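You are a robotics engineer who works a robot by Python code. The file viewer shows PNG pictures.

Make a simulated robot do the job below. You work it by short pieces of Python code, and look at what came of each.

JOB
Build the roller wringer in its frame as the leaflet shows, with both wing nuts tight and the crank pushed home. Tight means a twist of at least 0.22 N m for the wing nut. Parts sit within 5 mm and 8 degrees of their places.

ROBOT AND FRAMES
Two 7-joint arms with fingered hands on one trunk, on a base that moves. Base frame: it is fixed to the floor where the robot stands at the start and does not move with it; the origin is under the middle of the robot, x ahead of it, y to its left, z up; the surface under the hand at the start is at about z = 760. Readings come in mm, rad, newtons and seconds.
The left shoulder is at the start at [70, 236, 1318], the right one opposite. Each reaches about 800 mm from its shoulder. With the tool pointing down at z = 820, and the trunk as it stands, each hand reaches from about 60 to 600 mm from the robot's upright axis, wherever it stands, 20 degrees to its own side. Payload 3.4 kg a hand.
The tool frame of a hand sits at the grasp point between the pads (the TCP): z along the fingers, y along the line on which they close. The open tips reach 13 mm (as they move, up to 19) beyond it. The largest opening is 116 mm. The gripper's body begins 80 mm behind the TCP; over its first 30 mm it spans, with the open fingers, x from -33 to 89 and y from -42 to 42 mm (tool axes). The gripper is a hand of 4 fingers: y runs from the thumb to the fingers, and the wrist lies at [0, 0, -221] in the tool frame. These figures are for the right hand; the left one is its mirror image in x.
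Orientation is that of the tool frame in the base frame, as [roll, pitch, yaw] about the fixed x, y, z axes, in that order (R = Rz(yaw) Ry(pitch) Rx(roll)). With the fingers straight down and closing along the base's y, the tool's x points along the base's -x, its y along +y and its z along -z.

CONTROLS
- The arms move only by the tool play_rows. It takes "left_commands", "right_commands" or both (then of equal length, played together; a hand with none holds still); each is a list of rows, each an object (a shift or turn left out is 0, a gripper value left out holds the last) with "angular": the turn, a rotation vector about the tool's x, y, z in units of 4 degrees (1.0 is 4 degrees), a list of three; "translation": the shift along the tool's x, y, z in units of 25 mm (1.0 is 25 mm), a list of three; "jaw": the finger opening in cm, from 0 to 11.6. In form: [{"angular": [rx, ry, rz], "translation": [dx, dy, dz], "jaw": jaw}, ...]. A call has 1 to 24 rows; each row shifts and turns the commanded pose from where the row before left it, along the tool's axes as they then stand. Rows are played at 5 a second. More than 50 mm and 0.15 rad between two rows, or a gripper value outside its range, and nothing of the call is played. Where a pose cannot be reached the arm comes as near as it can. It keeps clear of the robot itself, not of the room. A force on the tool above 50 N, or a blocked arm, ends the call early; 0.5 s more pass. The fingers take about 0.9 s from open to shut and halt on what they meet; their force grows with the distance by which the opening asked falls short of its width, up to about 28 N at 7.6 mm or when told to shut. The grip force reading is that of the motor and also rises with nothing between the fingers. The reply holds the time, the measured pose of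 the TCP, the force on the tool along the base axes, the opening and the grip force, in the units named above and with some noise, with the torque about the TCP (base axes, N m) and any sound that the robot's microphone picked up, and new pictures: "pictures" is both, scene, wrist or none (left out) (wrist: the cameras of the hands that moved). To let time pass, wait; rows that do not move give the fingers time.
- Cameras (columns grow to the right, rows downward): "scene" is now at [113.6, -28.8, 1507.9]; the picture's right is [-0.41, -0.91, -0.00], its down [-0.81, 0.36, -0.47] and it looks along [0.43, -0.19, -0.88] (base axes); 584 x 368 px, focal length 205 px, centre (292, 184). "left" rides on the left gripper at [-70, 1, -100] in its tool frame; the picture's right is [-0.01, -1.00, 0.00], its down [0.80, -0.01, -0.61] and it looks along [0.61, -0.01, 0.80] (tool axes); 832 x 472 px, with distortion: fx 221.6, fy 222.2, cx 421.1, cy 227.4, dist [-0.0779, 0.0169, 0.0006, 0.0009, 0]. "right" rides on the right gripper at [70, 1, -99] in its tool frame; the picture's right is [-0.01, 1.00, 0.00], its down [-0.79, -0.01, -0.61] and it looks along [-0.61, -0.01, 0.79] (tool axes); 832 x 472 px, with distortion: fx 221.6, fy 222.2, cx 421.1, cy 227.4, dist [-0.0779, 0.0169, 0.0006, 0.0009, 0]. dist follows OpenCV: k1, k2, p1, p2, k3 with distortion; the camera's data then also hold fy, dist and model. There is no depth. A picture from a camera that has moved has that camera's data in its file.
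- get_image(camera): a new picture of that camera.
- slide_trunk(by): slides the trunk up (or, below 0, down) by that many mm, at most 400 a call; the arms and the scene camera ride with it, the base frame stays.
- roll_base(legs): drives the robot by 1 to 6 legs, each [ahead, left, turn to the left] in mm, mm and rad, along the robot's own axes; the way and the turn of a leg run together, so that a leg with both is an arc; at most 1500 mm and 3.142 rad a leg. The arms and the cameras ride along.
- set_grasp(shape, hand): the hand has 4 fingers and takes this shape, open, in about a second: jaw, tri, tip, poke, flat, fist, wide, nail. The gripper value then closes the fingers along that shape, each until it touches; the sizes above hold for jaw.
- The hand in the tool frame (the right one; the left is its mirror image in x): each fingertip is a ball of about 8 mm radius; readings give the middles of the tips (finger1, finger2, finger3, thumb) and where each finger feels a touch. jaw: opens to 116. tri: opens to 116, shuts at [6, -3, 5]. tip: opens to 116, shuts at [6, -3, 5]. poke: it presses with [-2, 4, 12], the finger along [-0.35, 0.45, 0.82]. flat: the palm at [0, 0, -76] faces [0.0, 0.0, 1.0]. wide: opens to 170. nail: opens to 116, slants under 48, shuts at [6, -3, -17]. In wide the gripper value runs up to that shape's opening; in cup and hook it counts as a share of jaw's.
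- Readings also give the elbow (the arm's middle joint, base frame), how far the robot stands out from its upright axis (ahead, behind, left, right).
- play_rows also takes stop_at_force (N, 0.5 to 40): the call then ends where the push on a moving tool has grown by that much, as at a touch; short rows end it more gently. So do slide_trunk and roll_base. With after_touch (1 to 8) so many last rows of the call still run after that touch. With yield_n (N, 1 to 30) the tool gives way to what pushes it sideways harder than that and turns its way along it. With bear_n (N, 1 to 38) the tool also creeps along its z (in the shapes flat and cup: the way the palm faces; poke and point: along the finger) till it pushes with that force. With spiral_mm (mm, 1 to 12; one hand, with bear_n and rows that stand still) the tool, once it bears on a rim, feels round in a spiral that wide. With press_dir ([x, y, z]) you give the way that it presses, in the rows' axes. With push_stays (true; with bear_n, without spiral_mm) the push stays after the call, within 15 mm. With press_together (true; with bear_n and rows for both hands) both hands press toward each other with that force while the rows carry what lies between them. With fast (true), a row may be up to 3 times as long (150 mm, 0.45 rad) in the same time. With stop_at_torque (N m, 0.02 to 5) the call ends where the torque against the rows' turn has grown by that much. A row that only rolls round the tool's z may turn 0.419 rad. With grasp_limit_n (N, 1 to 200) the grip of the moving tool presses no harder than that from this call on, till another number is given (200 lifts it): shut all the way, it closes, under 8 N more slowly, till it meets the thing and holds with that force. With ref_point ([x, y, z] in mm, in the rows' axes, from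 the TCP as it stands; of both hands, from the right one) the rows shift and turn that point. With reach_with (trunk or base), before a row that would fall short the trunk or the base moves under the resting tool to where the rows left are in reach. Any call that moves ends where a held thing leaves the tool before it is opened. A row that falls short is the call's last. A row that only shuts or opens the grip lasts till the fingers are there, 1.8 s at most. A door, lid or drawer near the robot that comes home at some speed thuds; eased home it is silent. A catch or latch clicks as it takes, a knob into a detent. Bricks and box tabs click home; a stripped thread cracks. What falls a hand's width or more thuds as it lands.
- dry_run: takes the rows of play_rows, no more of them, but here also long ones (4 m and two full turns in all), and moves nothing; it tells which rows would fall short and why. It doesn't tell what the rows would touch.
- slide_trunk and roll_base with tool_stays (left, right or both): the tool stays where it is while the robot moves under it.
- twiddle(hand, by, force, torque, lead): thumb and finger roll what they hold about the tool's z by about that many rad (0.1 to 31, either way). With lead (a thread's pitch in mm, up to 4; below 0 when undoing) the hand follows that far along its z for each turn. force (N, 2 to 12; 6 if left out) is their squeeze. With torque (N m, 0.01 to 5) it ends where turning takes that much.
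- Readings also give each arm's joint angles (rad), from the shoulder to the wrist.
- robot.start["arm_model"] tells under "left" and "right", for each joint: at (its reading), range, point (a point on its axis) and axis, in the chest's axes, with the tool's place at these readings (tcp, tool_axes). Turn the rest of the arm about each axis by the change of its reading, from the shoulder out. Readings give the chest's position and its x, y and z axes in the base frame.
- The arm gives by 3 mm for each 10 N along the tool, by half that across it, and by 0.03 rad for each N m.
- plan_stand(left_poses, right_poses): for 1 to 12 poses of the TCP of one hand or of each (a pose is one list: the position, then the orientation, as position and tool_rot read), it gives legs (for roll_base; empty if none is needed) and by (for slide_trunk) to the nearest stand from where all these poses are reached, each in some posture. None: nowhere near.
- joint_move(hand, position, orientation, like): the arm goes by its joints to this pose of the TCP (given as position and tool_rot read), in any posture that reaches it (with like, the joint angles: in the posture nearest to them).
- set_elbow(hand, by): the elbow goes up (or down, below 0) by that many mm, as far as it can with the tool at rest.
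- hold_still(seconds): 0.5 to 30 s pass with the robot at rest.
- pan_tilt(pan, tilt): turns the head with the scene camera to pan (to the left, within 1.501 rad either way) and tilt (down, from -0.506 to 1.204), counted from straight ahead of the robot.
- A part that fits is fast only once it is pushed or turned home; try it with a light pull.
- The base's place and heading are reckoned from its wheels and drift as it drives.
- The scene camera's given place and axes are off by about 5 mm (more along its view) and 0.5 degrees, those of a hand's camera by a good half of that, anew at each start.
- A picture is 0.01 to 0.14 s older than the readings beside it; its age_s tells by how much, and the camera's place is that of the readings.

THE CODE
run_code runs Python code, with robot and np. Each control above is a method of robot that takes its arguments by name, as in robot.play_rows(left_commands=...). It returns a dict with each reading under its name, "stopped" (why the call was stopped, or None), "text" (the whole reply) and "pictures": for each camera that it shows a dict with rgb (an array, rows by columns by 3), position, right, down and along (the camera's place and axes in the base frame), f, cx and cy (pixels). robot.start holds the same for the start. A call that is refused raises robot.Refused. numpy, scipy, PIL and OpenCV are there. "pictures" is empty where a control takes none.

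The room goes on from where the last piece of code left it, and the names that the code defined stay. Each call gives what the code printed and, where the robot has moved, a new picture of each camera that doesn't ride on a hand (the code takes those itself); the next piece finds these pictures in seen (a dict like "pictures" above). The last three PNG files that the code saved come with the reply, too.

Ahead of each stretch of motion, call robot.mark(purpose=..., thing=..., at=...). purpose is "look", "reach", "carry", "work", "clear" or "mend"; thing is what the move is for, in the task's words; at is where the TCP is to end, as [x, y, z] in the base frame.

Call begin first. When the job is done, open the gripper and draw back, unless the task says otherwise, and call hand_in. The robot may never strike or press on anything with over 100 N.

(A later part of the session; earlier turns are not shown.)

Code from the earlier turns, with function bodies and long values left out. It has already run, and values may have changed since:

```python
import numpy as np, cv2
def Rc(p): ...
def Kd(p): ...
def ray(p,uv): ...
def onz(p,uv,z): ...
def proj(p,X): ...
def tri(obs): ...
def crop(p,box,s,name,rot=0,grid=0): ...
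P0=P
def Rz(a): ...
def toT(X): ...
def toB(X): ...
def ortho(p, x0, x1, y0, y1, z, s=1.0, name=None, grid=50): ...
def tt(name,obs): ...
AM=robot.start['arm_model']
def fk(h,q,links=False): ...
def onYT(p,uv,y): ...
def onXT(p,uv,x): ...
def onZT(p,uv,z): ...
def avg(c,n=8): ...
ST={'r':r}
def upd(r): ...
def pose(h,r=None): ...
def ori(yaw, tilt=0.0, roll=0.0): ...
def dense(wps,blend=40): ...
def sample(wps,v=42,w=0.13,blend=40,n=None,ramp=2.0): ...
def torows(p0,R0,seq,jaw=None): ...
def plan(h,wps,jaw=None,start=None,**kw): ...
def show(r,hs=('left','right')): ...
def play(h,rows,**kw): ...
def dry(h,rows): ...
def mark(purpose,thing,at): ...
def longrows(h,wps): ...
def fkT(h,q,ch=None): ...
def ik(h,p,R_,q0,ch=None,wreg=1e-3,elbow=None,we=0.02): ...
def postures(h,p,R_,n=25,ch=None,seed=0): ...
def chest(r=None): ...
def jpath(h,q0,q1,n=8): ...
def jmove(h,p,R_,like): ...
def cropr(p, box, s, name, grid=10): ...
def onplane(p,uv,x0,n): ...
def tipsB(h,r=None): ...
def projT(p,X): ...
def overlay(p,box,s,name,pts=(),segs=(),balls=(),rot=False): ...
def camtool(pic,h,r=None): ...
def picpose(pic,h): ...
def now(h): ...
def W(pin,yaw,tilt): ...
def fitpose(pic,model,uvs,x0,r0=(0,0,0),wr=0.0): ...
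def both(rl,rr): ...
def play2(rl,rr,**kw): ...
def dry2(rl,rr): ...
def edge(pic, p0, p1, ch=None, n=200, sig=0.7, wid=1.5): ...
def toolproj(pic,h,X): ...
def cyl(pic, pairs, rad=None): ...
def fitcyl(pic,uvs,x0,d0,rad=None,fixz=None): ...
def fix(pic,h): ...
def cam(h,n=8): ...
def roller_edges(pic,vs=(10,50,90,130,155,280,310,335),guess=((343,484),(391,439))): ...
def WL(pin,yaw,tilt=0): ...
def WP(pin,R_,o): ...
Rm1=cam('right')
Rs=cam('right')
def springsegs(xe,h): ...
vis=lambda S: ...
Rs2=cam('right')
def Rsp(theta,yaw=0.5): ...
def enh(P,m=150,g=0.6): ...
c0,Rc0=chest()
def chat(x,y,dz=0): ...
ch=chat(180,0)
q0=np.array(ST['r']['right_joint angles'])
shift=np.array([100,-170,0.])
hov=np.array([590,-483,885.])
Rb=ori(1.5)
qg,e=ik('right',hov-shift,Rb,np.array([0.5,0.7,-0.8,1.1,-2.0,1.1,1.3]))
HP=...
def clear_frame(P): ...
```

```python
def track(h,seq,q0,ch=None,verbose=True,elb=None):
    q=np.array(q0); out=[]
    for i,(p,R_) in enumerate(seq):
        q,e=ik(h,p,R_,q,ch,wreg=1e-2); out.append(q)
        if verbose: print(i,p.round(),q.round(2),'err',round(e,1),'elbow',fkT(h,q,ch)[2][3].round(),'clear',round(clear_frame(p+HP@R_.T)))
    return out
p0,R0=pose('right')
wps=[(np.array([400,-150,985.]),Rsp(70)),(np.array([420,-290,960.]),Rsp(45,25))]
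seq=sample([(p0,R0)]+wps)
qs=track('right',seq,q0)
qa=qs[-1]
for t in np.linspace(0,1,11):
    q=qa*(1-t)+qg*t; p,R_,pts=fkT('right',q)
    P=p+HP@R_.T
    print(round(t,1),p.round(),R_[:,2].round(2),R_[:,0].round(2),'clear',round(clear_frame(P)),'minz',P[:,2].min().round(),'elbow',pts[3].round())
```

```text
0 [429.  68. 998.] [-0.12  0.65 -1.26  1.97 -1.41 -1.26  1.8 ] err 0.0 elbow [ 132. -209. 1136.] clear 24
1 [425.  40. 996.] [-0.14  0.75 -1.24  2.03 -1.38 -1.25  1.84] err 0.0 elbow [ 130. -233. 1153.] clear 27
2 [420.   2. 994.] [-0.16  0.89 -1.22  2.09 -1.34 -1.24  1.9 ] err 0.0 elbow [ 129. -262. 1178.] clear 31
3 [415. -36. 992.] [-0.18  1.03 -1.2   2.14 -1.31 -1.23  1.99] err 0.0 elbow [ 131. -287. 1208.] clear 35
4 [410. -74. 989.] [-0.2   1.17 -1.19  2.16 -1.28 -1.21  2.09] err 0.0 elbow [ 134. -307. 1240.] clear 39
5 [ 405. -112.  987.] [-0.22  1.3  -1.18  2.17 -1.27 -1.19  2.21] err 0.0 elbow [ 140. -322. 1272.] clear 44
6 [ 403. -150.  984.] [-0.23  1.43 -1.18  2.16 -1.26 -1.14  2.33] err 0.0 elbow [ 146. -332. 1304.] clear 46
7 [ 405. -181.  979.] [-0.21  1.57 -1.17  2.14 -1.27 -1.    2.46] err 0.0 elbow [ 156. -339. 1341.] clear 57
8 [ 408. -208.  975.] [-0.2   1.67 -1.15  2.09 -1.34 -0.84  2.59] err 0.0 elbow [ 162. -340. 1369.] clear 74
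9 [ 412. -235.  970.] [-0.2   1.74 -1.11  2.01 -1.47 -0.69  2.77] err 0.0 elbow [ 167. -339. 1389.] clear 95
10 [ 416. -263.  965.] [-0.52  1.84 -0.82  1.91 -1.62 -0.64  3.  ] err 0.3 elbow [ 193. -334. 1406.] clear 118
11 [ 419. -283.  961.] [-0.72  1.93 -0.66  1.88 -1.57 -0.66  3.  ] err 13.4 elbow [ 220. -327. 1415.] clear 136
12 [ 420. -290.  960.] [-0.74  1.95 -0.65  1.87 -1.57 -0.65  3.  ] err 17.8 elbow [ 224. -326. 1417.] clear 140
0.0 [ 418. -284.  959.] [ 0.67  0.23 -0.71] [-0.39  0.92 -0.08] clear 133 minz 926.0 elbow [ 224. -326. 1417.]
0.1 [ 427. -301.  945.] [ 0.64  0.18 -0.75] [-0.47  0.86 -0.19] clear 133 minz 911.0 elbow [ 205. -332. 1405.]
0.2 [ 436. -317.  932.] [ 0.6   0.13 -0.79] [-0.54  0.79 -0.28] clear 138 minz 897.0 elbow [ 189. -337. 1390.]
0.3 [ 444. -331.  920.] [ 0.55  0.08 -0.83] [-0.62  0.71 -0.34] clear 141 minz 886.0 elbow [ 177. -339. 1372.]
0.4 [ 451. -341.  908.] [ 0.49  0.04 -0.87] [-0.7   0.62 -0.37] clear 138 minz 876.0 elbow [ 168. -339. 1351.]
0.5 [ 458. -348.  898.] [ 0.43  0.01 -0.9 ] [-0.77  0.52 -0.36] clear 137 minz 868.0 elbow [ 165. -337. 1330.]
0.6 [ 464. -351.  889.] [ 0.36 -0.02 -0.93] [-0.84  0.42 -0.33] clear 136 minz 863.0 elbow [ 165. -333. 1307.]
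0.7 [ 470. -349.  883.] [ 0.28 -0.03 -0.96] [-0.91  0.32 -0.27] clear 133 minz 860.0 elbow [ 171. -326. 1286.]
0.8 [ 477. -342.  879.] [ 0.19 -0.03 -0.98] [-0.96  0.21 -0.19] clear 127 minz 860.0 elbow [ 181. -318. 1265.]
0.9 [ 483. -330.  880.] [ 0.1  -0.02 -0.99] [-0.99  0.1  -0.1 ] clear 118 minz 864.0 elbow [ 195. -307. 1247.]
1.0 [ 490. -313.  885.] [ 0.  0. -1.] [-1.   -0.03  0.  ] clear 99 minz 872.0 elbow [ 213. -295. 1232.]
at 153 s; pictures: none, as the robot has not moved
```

```python
def jpath(h,qa,qb,ch=None,verbose=False):
    m=1e9; mz=1e9
    for t in np.linspace(0,1,21):
        q=np.array(qa)*(1-t)+np.array(qb)*t; p,R_,pts=fkT(h,q,ch)
        hp=HP*(np.array([1,1,1]) if h=='right' else np.array([-1,1,1]))
        P=p+hp@R_.T; m=min(m,clear_frame(P)); mz=min(mz,P[:,2].min())
        if verbose and round(t*20)%2==0: print(round(t,1),p.round(),R_[:,2].round(2),R_[:,0].round(2),'clear',round(clear_frame(P)),'minz',P[:,2].min().round(),'elbow',pts[3].round())
    return round(m),round(mz)
for Y,th,yw in [(-130,75,0),(-160,70,0),(-190,65,0),(-190,70,10),(-220,65,0),(-220,60,10)]:
    pm=np.array([405,Y,985.]); Rm=Rsp(th,yw)
    seq=sample([(p0,R0),(pm,Rm)]); qs=track('right',seq,q0,verbose=False)
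    qlow,e=ik('right',pm,Rm,qs[-1],elbow=np.array([100,-300,1150.]),we=0.02)
    print(Y,th,yw,qs[-1].round(2),jpath('right',qs[-1],qg),qlow.round(2),round(e,1),jpath('right',qlow,qg))
pm=np.array([405,-200,980.]); Rm=Rsp(65,0)
rows=plan('right',[(pm,Rm)],jaw=(3.0,5.0)); dry('right',rows)
```

```text
-130 75 0 [-0.22  1.31 -1.19  2.11 -1.34 -1.22  2.3 ] (0, 835) [-0.8   1.13 -0.52  2.11 -1.48 -0.99  2.26] 0.1 (0, 823)
-160 70 0 [-0.23  1.44 -1.18  2.15 -1.26 -1.15  2.36] (0, 842) [-1.07  1.12 -0.19  2.15 -1.43 -0.82  2.27] 0.1 (1, 825)
-190 65 0 [-0.22  1.56 -1.16  2.17 -1.19 -1.07  2.44] (0, 849) [-1.15  1.54 -0.22  2.17 -1.2  -1.05  2.43] 0.3 (25, 842)
-190 70 10 [-0.19  1.57 -1.22  2.04 -1.48 -1.04  2.63] (8, 841) [-1.15  1.55 -0.25  2.04 -1.5  -1.02  2.63] 0.3 (48, 835)
-220 65 0 [-0.23  1.62 -1.17  2.12 -1.23 -1.05  2.56] (3, 849) [ 1.21  1.66 -2.57  2.12 -1.27 -0.97  2.53] 0.0 (1, 870)
-220 60 10 [-0.19  1.72 -1.18  2.1  -1.38 -0.86  2.68] (28, 854) [ 1.38  1.86 -2.57  2.1  -1.55 -0.57  2.63] 0.0 (65, 872)
9 rows: every row is in reach
right fingertips at the last pose, as now bent (base frame): [[309.0, -334.0, 998.0], [292.0, -368.0, 999.0], [275.0, -360.0, 957.0], [291.0, -327.0, 957.0]]
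at 153 s; pictures: scene
```

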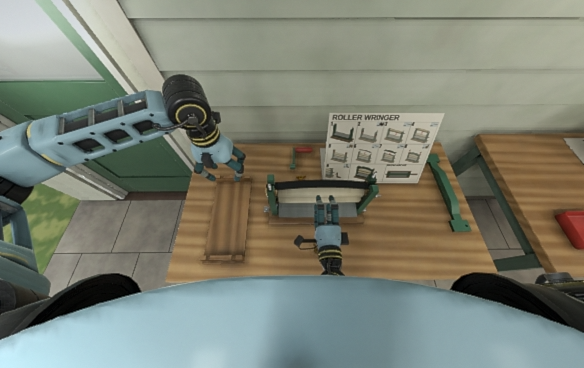

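```python
pm=np.array([425,-285,960.]); Rm=Rsp(55,8)
rows=plan('right',[(np.array([402,-120,988.]),Rsp(72,0)),(pm,Rm)],jaw=(3.0,5.4),blend=80); rr=dry('right',rows)
if 'every row' in rr['text']:
    mark('reach','bridge',[590,-483,778])
    r=play('right',rows)
    qa=np.array(r['right_joint angles']); print(jpath('right',qa,qg,verbose=True))
```

```text
11 rows: every row is in reach
right fingertips at the last pose, as now bent (base frame): [[293.0, -418.0, 975.0], [282.0, -454.0, 976.0], [257.0, -447.0, 938.0], [268.0, -411.0, 938.0]]
t 156.2 stopped: None
right pos [ 423.4 -282.7  959.6] z [ 0.812  0.112 -0.573] y [0.568 0.078 0.82 ] F [0.7 0.2 0.5] M [-0.    0.03 -0.03] open 53.8 grip 0.1
  tips [[18.6, 34.7, 4.8], [-18.6, 34.4, 3.7], [-18.3, -34.6, 4.0], [17.8, -35.1, 5.2]] q [-0.209, 1.717, -1.1, 1.908, -1.433, -0.709, 2.876] elbow [ 168. -340. 1381.]
  | right joints allow a turn about the tool's z of: [0.0, -5.76]
  | trunk travel left (down, up): [-876.0, 64.0]
0.0 [ 421. -280.  960.] [ 0.81  0.11 -0.57] [-0.14  0.99 -0.  ] clear 136 minz 921.0 elbow [ 167. -339. 1380.]
0.1 [ 438. -270.  939.] [ 0.76  0.16 -0.63] [-0.28  0.95 -0.1 ] clear 106 minz 903.0 elbow [ 165. -339. 1363.]
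0.2 [ 453. -265.  921.] [ 0.7   0.19 -0.69] [-0.42  0.89 -0.19] clear 85 minz 886.0 elbow [ 164. -338. 1346.]
0.3 [ 467. -263.  907.] [ 0.64  0.19 -0.75] [-0.55  0.79 -0.26] clear 74 minz 871.0 elbow [ 165. -336. 1330.]
0.4 [ 479. -266.  895.] [ 0.57  0.18 -0.8 ] [-0.66  0.68 -0.32] clear 72 minz 860.0 elbow [ 168. -333. 1313.]
0.5 [ 489. -272.  885.] [ 0.49  0.16 -0.86] [-0.76  0.55 -0.34] clear 65 minz 852.0 elbow [ 172. -329. 1297.]
0.6 [ 496. -281.  879.] [ 0.41  0.12 -0.9 ] [-0.85  0.42 -0.33] clear 66 minz 849.0 elbow [ 178. -324. 1282.]
0.7 [ 500. -291.  876.] [ 0.32  0.08 -0.94] [-0.91  0.29 -0.29] clear 74 minz 850.0 elbow [ 185. -318. 1268.]
0.8 [ 501. -300.  876.] [ 0.23  0.05 -0.97] [-0.96  0.18 -0.21] clear 84 minz 854.0 elbow [ 193. -311. 1254.]
0.9 [ 498. -307.  878.] [ 0.12  0.02 -0.99] [-0.99  0.07 -0.12] clear 95 minz 861.0 elbow [ 203. -303. 1242.]
1.0 [ 491. -312.  883.] [-0.  0. -1.] [-1.   -0.03  0.  ] clear 98 minz 870.0 elbow [ 213. -294. 1230.]
(65, 849)
at 156 s; pictures: scene
```

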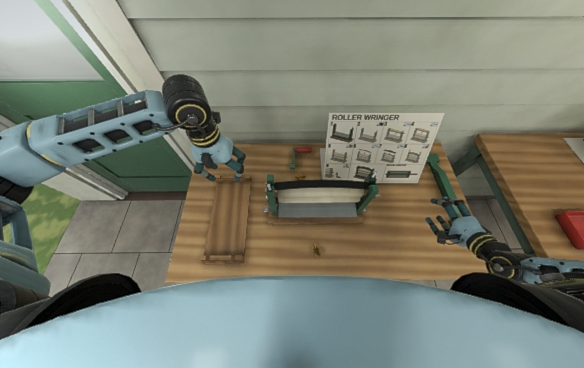

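```python
r=jmove('right',hov-shift,Rb,qg)
Lpre=cam('left')
print(r['robot x, y, heading'])
```

```text
t 158.4 stopped: None
right pos [ 491.9 -313.   885.7] z [ 0.005  0.001 -1.   ] y [-0.029  1.     0.001] F [-0.3  0.4  0.1] M [ 0.01  0.02 -0.01] open 54.0 grip 0.0
  tips [[18.6, 34.7, 4.8], [-18.6, 34.4, 3.7], [-18.3, -34.6, 4.0], [17.8, -35.1, 5.2]] q [0.26, 1.073, -0.609, 1.314, -1.991, 1.173, 1.588] elbow [ 211. -298. 1235.]
  | trunk travel left (down, up): [-876.0, 64.0]
[142.3, 122.7, -0.412]
at 158 s; pictures: scene
```

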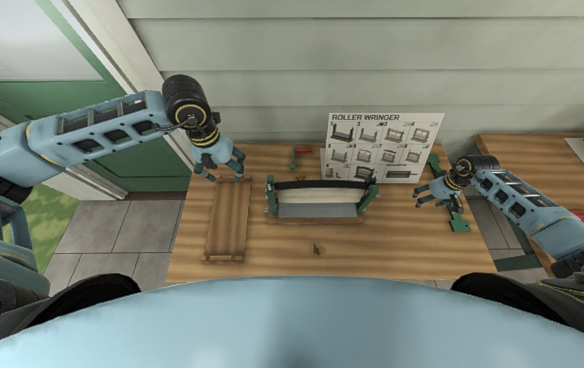

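```python
r=upd(robot.roll_base(legs=[[100,-170,0]],tool_stays='left')); show(r)
print(r['robot x, y, heading'],toT(np.r_[r['robot x, y, heading'][:2],0]))
Lpost=cam('left'); Rb1=cam('right'); S=avg('scene')
crop(Rb1,(0,0,832,472),2,'a.png',grid=50)
crop(Lpost,(380,40,700,260),4,'b.png',grid=20)
print(now('left')[0],now('right')[0])
```

```text
t 162.3 stopped: stopped in leg 1: the robot was blocked (the scanner: something stands in the base's way); the commanded pose is now the measured one
left pos [ 478.9  349.8 1101. ] z [ 0.001 -0.004 -1.   ] y [-0.007  1.    -0.004] F [ 0.4 -0.2 -1. ] M [-0.01  0.02 -0.03] open 48.7 grip 0.1
  tips [[-19.1, 32.1, 5.1], [19.3, 32.7, 4.9], [19.3, -31.2, 4.0], [-17.9, -32.5, 3.9]] q [1.251, 1.166, -1.391, 2.241, -1.742, 1.553, -0.503] elbow [ 306.  604. 1331.]
right pos [ 517.1 -357.1  884.9] z [ 0.003 -0.002 -1.   ] y [-0.027  1.    -0.002] F [-0.4  0.8 -0.3] M [ 0.   -0.01 -0.01] open 54.0 grip 0.0
  tips [[18.6, 34.7, 4.8], [-18.6, 34.4, 3.7], [-18.3, -34.6, 4.0], [17.8, -35.1, 5.2]] q [0.26, 1.073, -0.611, 1.316, -1.993, 1.173, 1.593] elbow [ 238. -342. 1234.]
  | trunk travel left (down, up): [-875.0, 65.0]
  | stops so far: 1
  | stopped in leg 1: the robot was blocked (the scanner: something stands in the base's way); the commanded pose is now the measured one
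[149.5, 69.6, -0.413] [108.44978641 124.22984275   0.        ]
[ 480.09285347  349.62611165 1100.83123561] [ 516.03711733 -356.49078368  885.81018877]
at 162 s; pictures: scene, a.png, b.png
```

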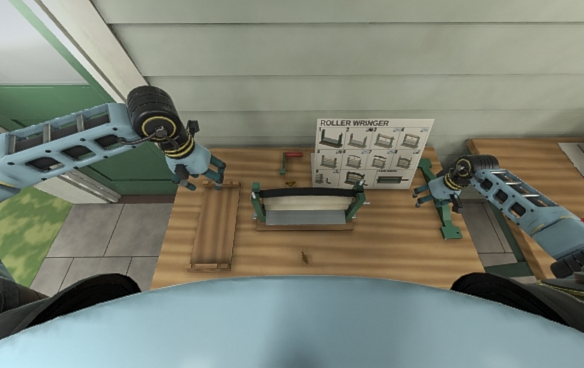

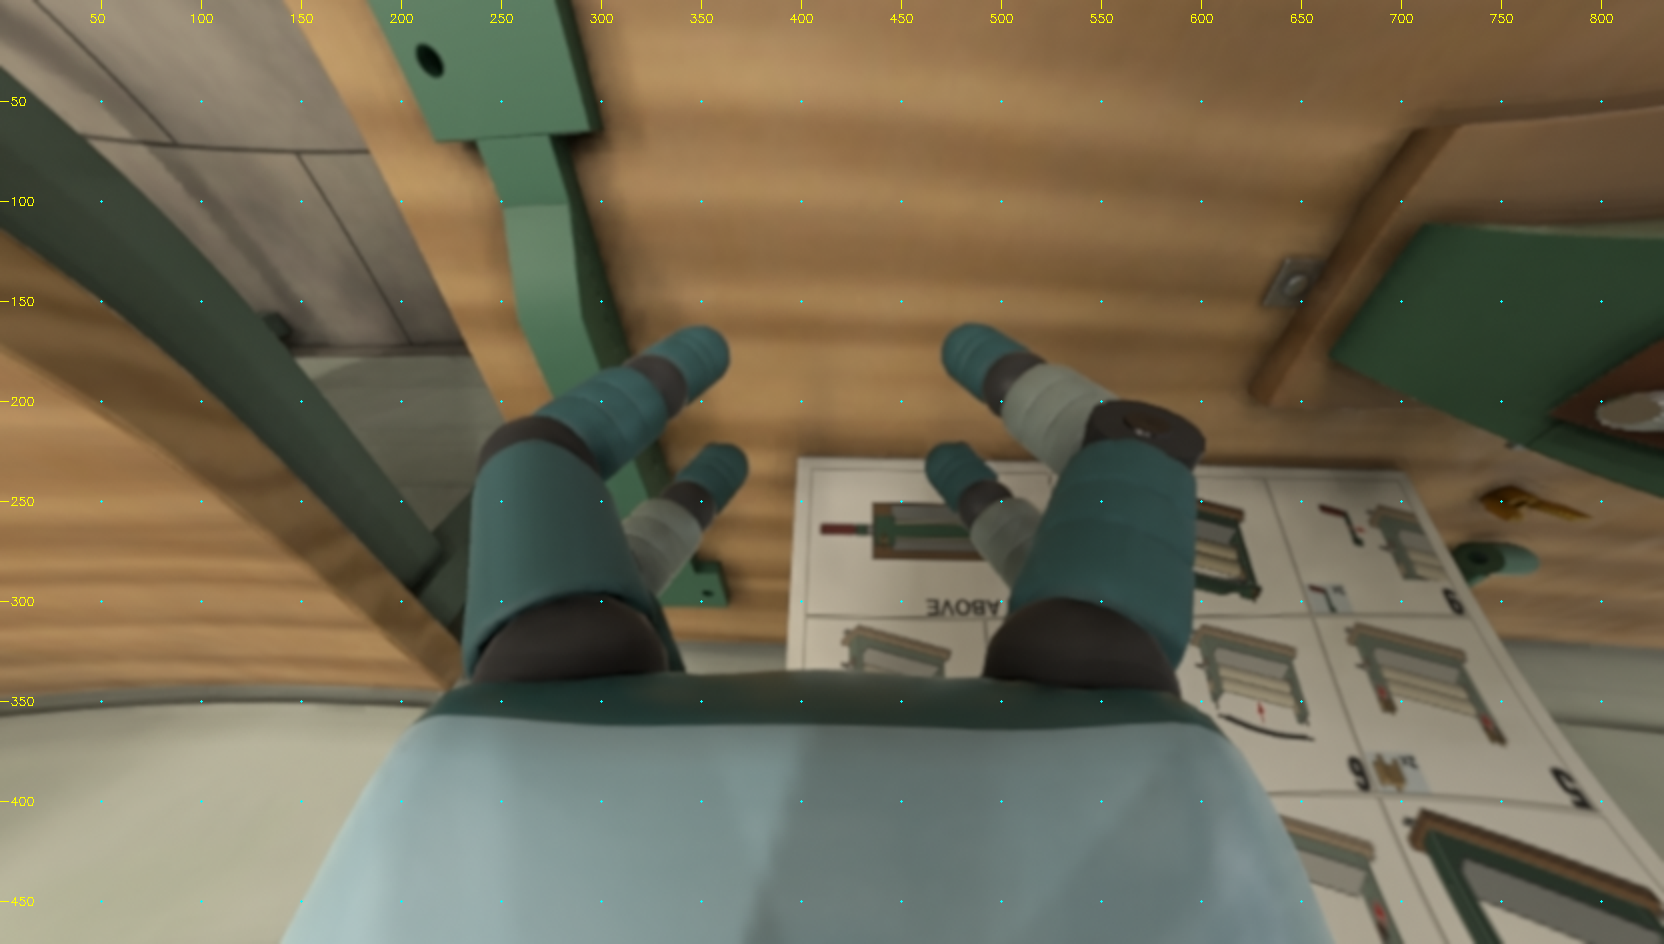

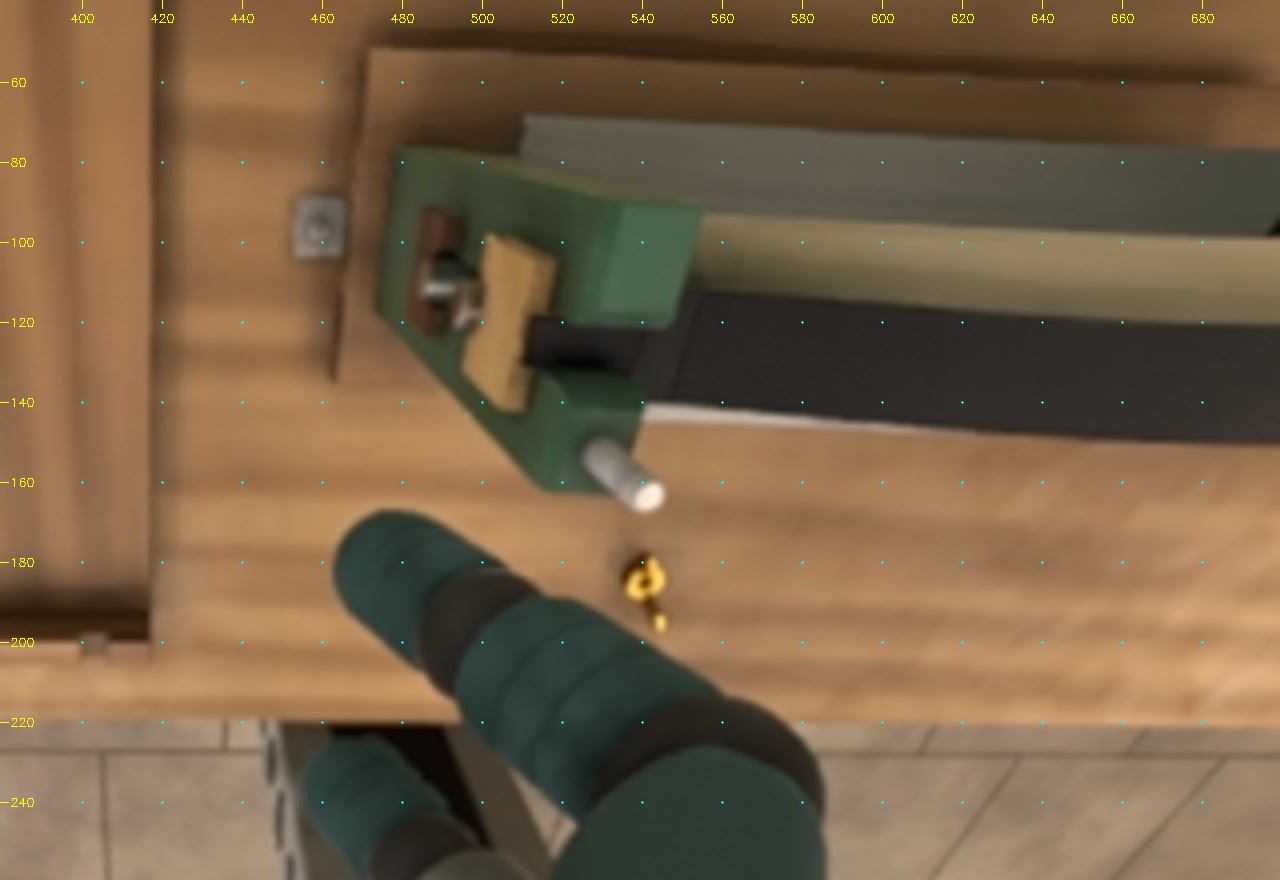

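```python
crop(enh(Lpost,200,0.7),(0,0,832,472),2,'a.png',grid=50)
crop(enh(P0['scene'],200,0.7) if 'f32' in P0['scene'] else P0['scene'],(0,0,584,368),3,'b.png')
crop(P0['left'],(0,0,832,472),2,'c.png')
print(r['text'])
```

```text
time: 162.3
left_position: [579.6, 125.6, 1101.0]
left_tool_rot: [-3.138, 0.001, 2.731]
left_force: [0.3, -0.4, -1.0]
left_moment: [0.0, 0.02, -0.03]
left_opening: 48.7
left_grasp_force: 0.1
left_shape: jaw
left_fingertips: [[-19.1, 32.1, 5.1], [19.3, 32.7, 4.9], [19.3, -31.2, 4.0], [-17.9, -32.5, 3.9]]
left_joint angles: [1.251, 1.166, -1.391, 2.241, -1.742, 1.553, -0.503]
left_elbow: [524.4, 427.9, 1331.2]
right_position: [327.9, -536.1, 884.9]
right_tool_rot: [-3.14, 0.003, 2.751]
right_force: [0.0, 0.9, -0.3]
right_moment: [0.0, -0.01, -0.01]
right_opening: 54.0
right_grasp_force: 0.0
right_shape: tip
right_fingertips: [[18.6, 34.7, 4.8], [-18.6, 34.4, 3.7], [-18.3, -34.6, 4.0], [17.8, -35.1, 5.2]]
right_joint angles: [0.26, 1.073, -0.611, 1.316, -1.993, 1.173, 1.593]
right_elbow: [79.2, -409.7, 1233.7]
trunk travel left (down, up): [-875.0, 65.0]
robot x, y, heading: [149.5, 69.6, -0.413]
stands out: [469.0, 263.0, 541.0, 549.0]
chest position: [150.7, 69.7, 1368.0]
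chest axes: [[0.9147, -0.404, -0.0021], [0.404, 0.9147, 0.0005], [0.0017, -0.0013, 1.0]]
head pan, tilt: [0.0, 1.08]
stops so far: 1
stopped in leg 1: the robot was blocked (the scanner: something stands in the base's way); the commanded pose is now the measured one
at 162 s; pictures: a.png, b.png, c.png
```

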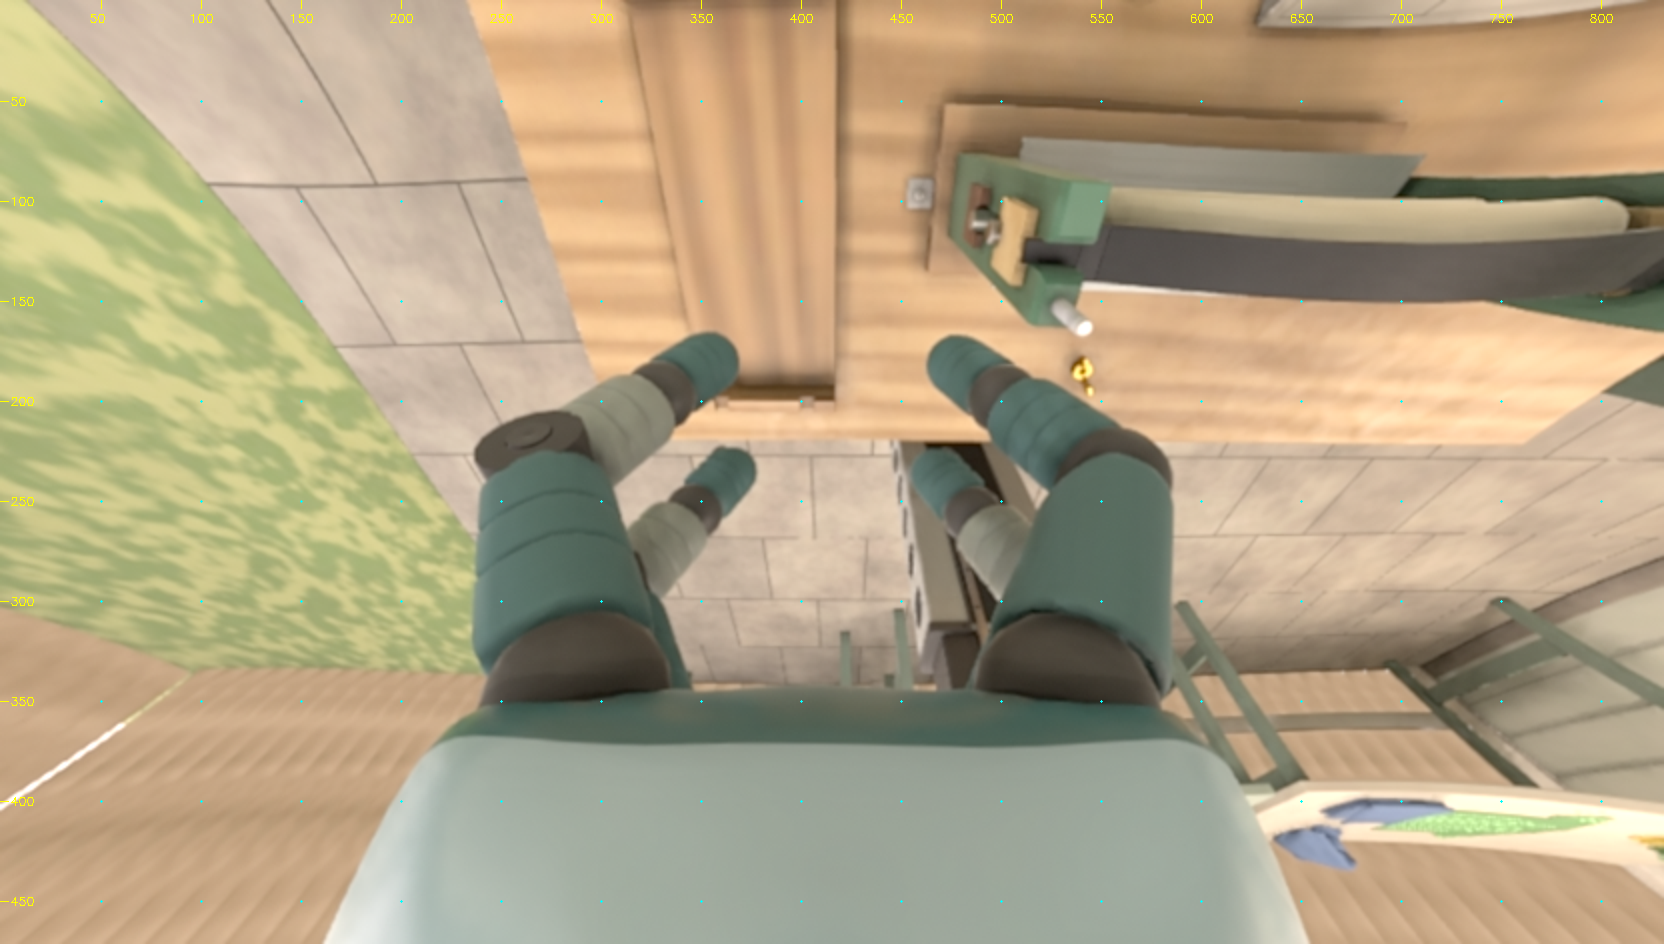

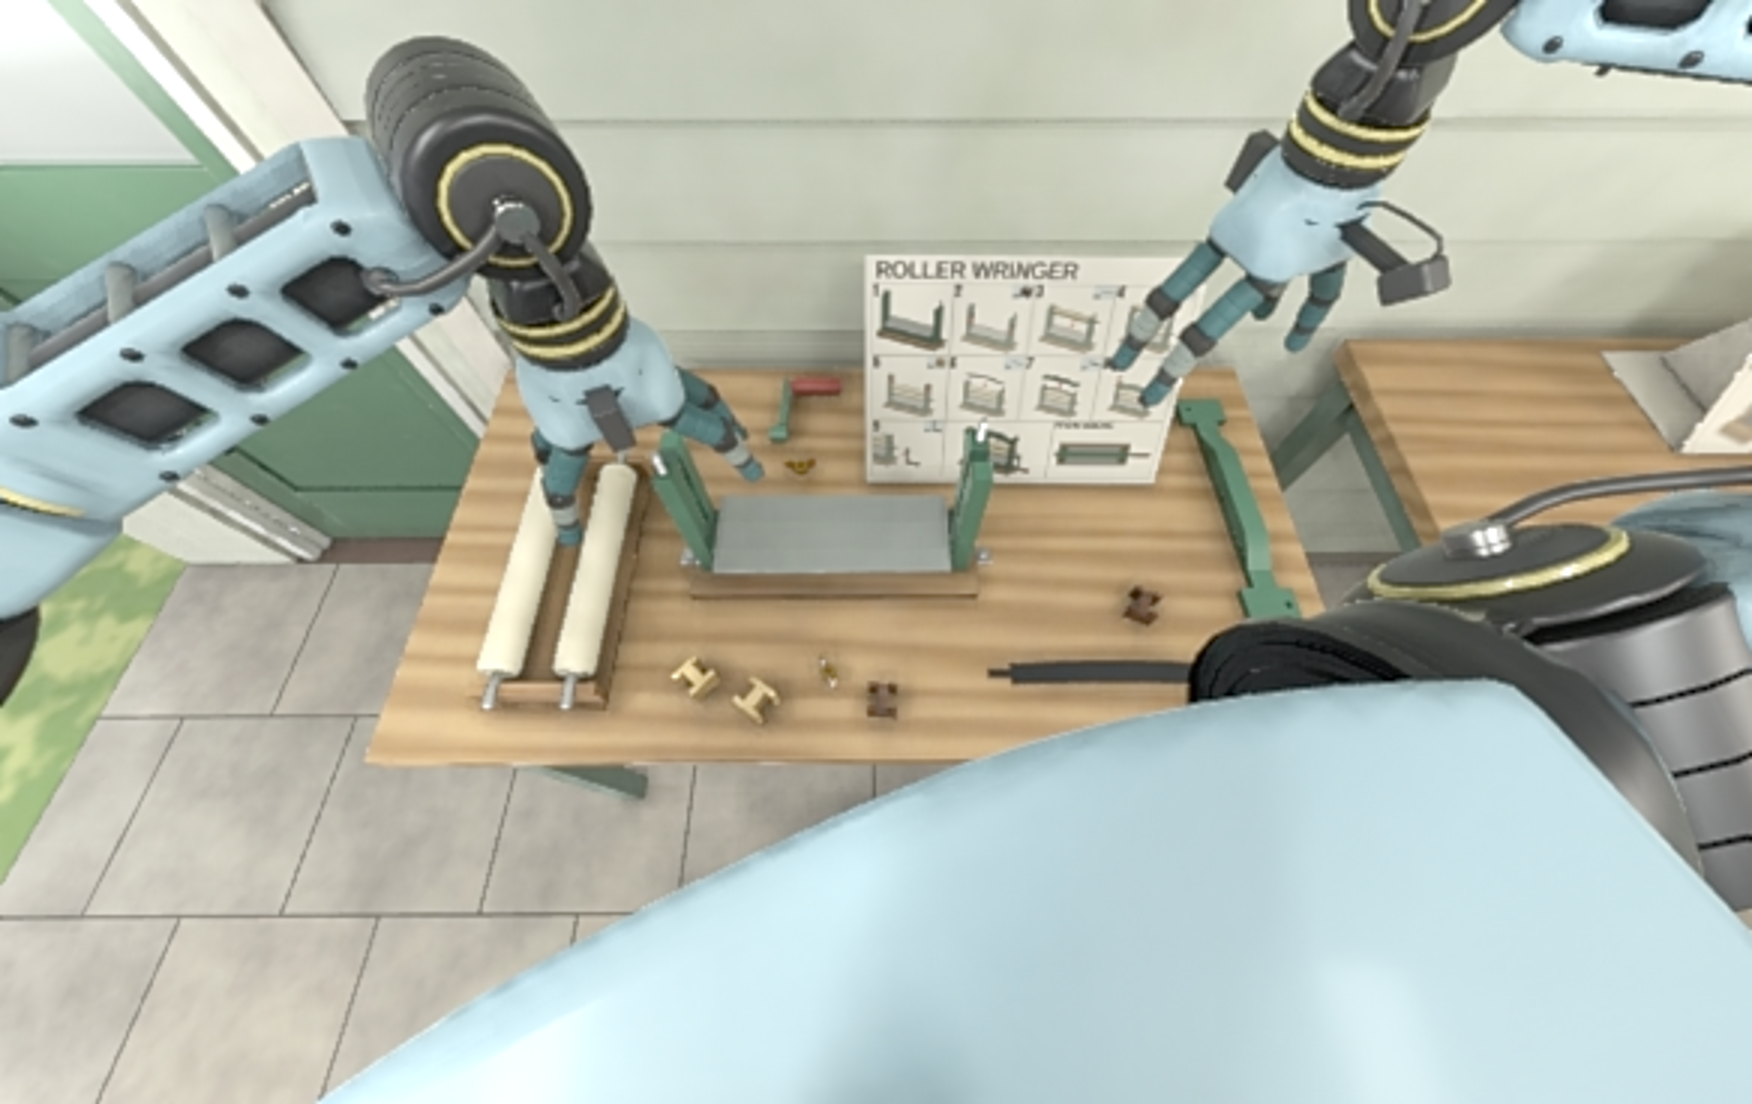

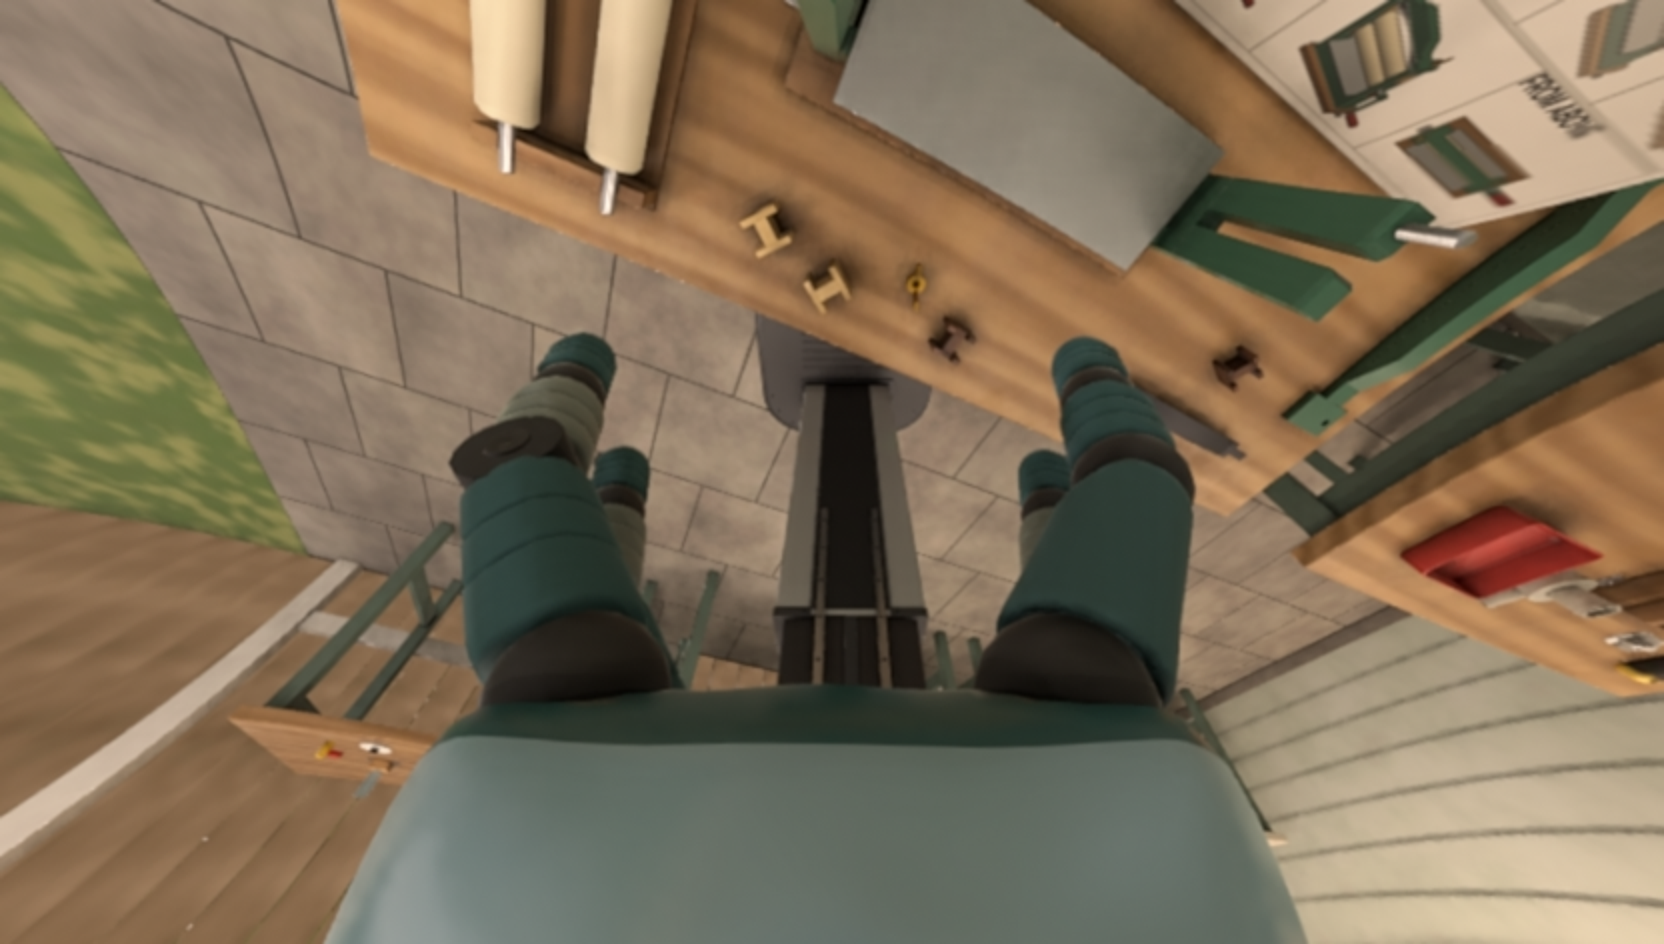

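```python
print('leg foot',onZT(P0['scene'],(214,262),0))
for z in (100,200,300):
    print(z,[ (onZT(P0['left'],uv,z)@np.eye(3)).round() for uv in [(379,158),(384,200),(396,213),(452,213),(465,196)]])
print(robot.start['stands out'], toT(np.r_[robot.start['robot x, y, heading'][:2],0]), robot.start['robot x, y, heading'])
print(list(robot.start.keys()))
crop(enh(Lpost,220,0.8),(560,280,832,420),6,'a.png')
crop(P0['left'],(100,240,260,410),6,'b.png')
crop(enh(Rs2,160,0.6),(500,300,832,472),5,'c.png')
```

```text
leg foot [304.02504279 561.42401994   0.        ]
100 [array([-34., 243., 100.]), array([-266.,  136.,  100.]), array([-323.,   38.,  100.]), array([-180., -278.,  100.]), array([ -43., -289.,  100.])]
200 [array([  7., 241., 200.]), array([-205.,  142.,  200.]), array([-257.,   53.,  200.]), array([-126., -235.,  200.]), array([  -2., -245.,  200.])]
300 [array([ 48., 238., 300.]), array([-144.,  149.,  300.]), array([-191.,   68.,  300.]), array([ -73., -192.,  300.]), array([  40., -202.,  300.])]
[507.0, 263.0, 365.0, 553.0] [ 0.79009941 -2.27502592  0.        ] [-0.2, -2.4, 0.001]
['stopped', 'text', 'time', 'left_position', 'left_tool_rot', 'left_force', 'left_moment', 'left_opening', 'left_grasp_force', 'left_shape', 'left_fingertips', 'left_joint angles', 'left_elbow', 'right_position', 'right_tool_rot', 'right_force', 'right_moment', 'right_opening', 'right_grasp_force', 'right_shape', 'right_fingertips', 'right_joint angles', 'right_elbow', 'trunk travel left (down, up)', 'robot x, y, heading', 'stands out', 'chest position', 'chest axes', 'head pan, tilt', 'pictures', 'arm_model']
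at 162 s; pictures: a.png, b.png, c.png
```

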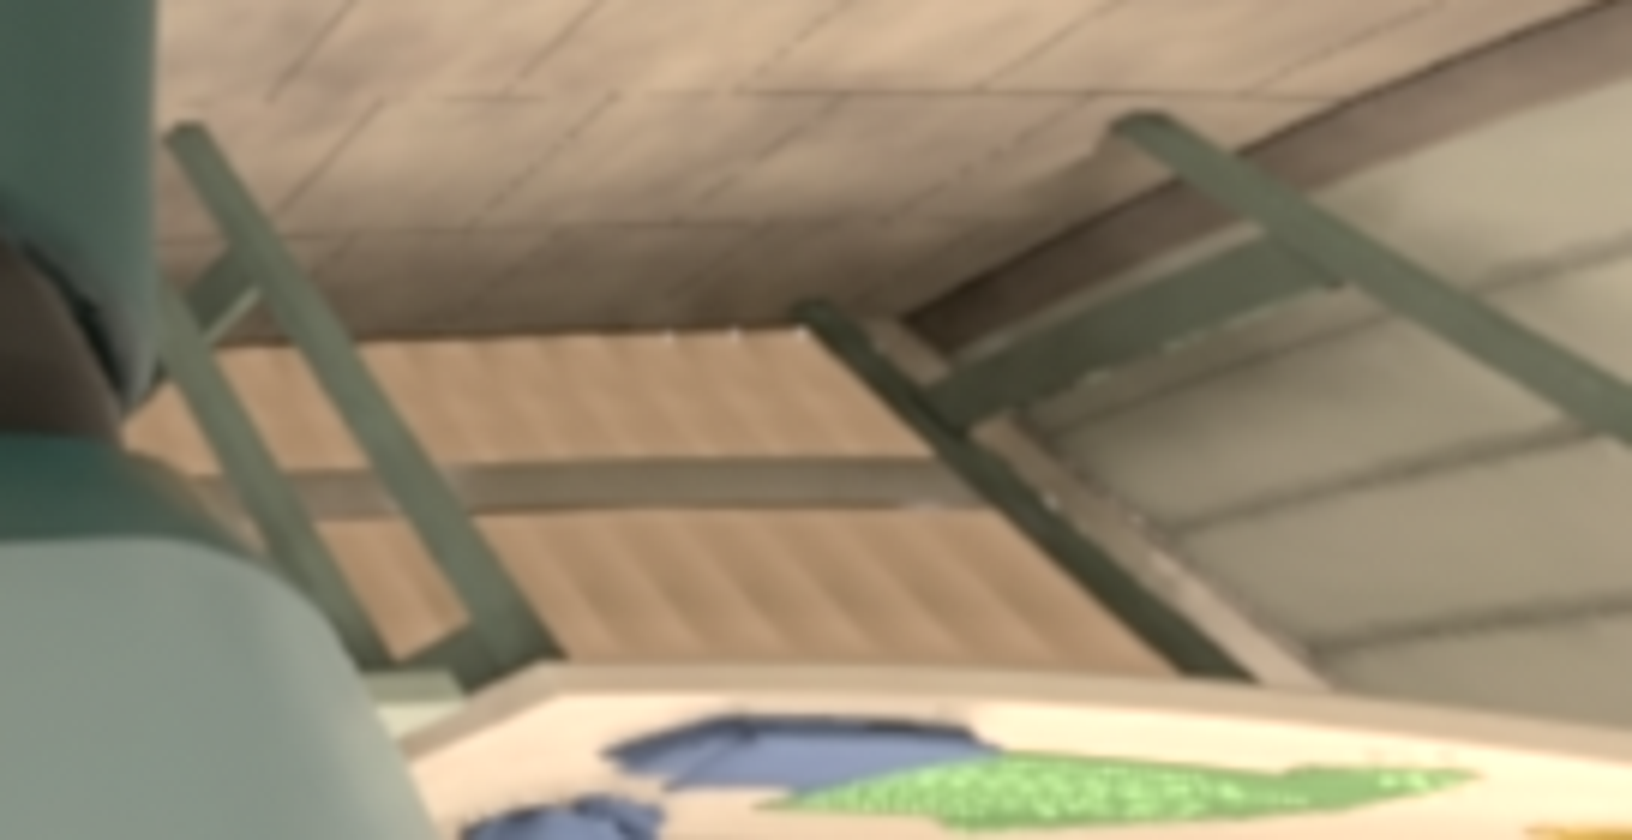

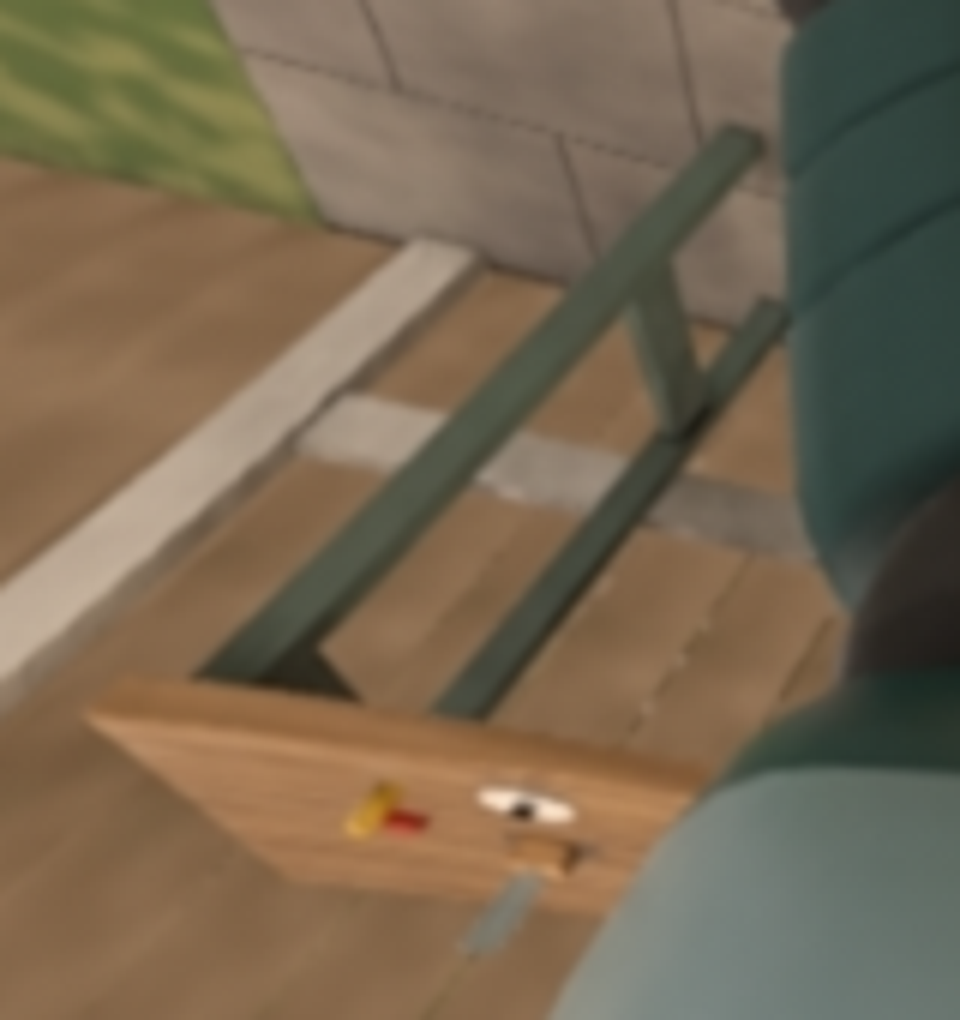

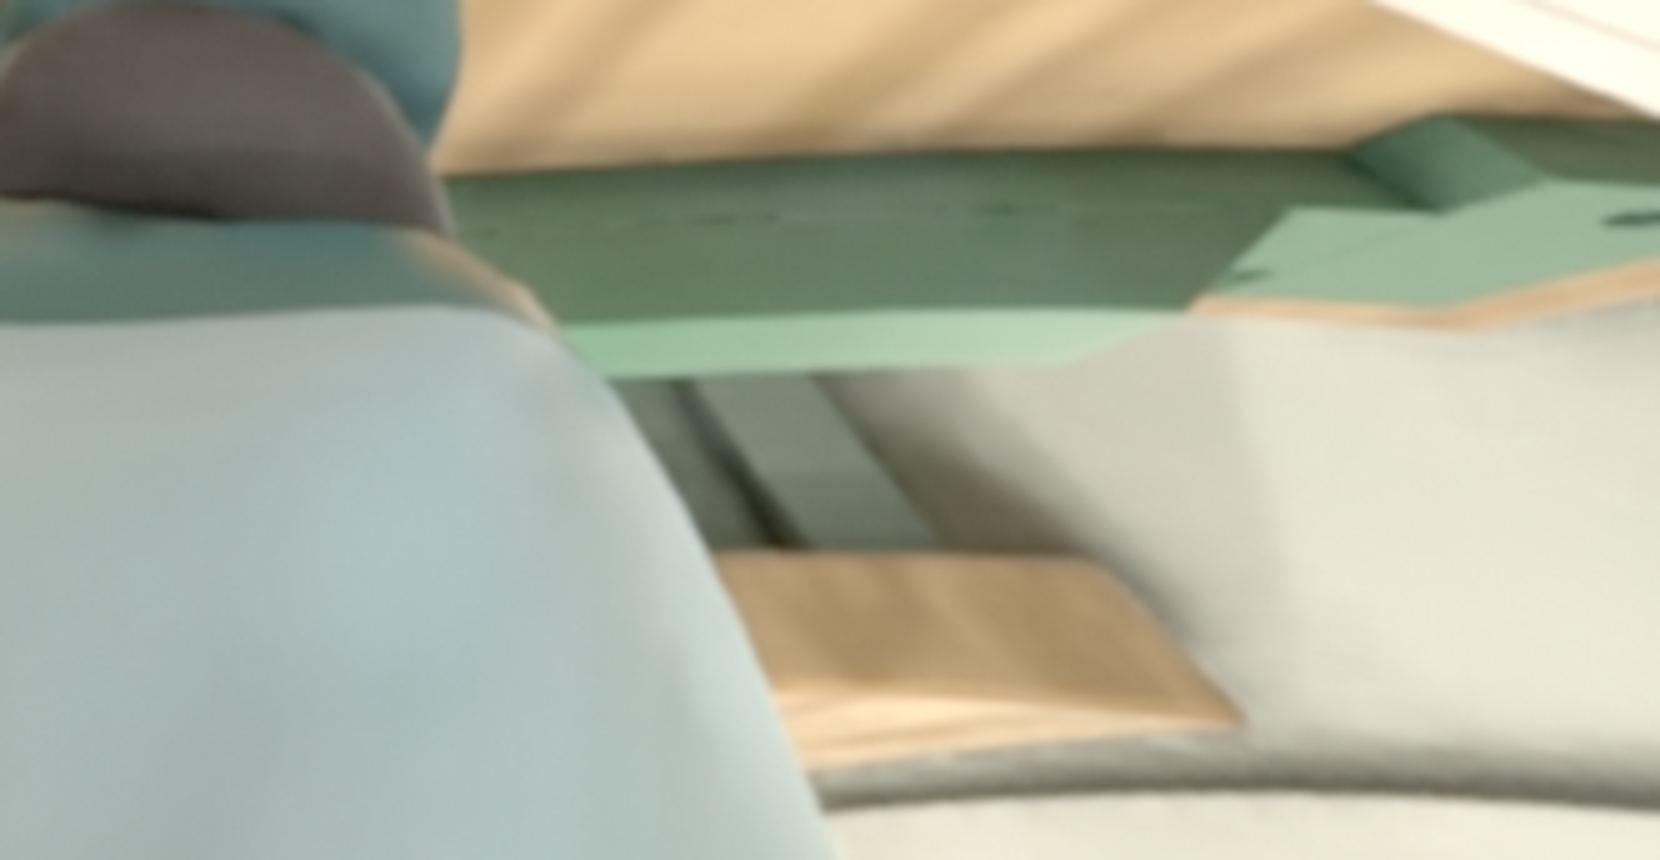

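```python
def torobot(p,xyh):
    q=dict(p); Rm=Rz(xyh[2]).T
    q['position']=Rm@(np.array(p['position'])-np.array([xyh[0],xyh[1],0]))
    for k in ('right','down','along'): q[k]=Rm@np.array(p[k])
    return q
a=torobot(P0['left'],robot.start['robot x, y, heading']); b=torobot(Lpost,r['robot x, y, heading'])
print(a['position'],b['position'])
crop(enh(Lpost,220,0.8),(430,210,530,350),8,'a.png',grid=10)
crop(P0['left'],(370,150,480,350),6,'b.png',grid=10)
crop(enh(Lpre,220,0.8),(430,210,530,350),8,'c.png',grid=10)
```

```text
[ 481.0195595    19.31899018 1244.2       ] [ 441.93324711  222.26464165 1200.00188335]
at 162 s; pictures: a.png, b.png, c.png
```

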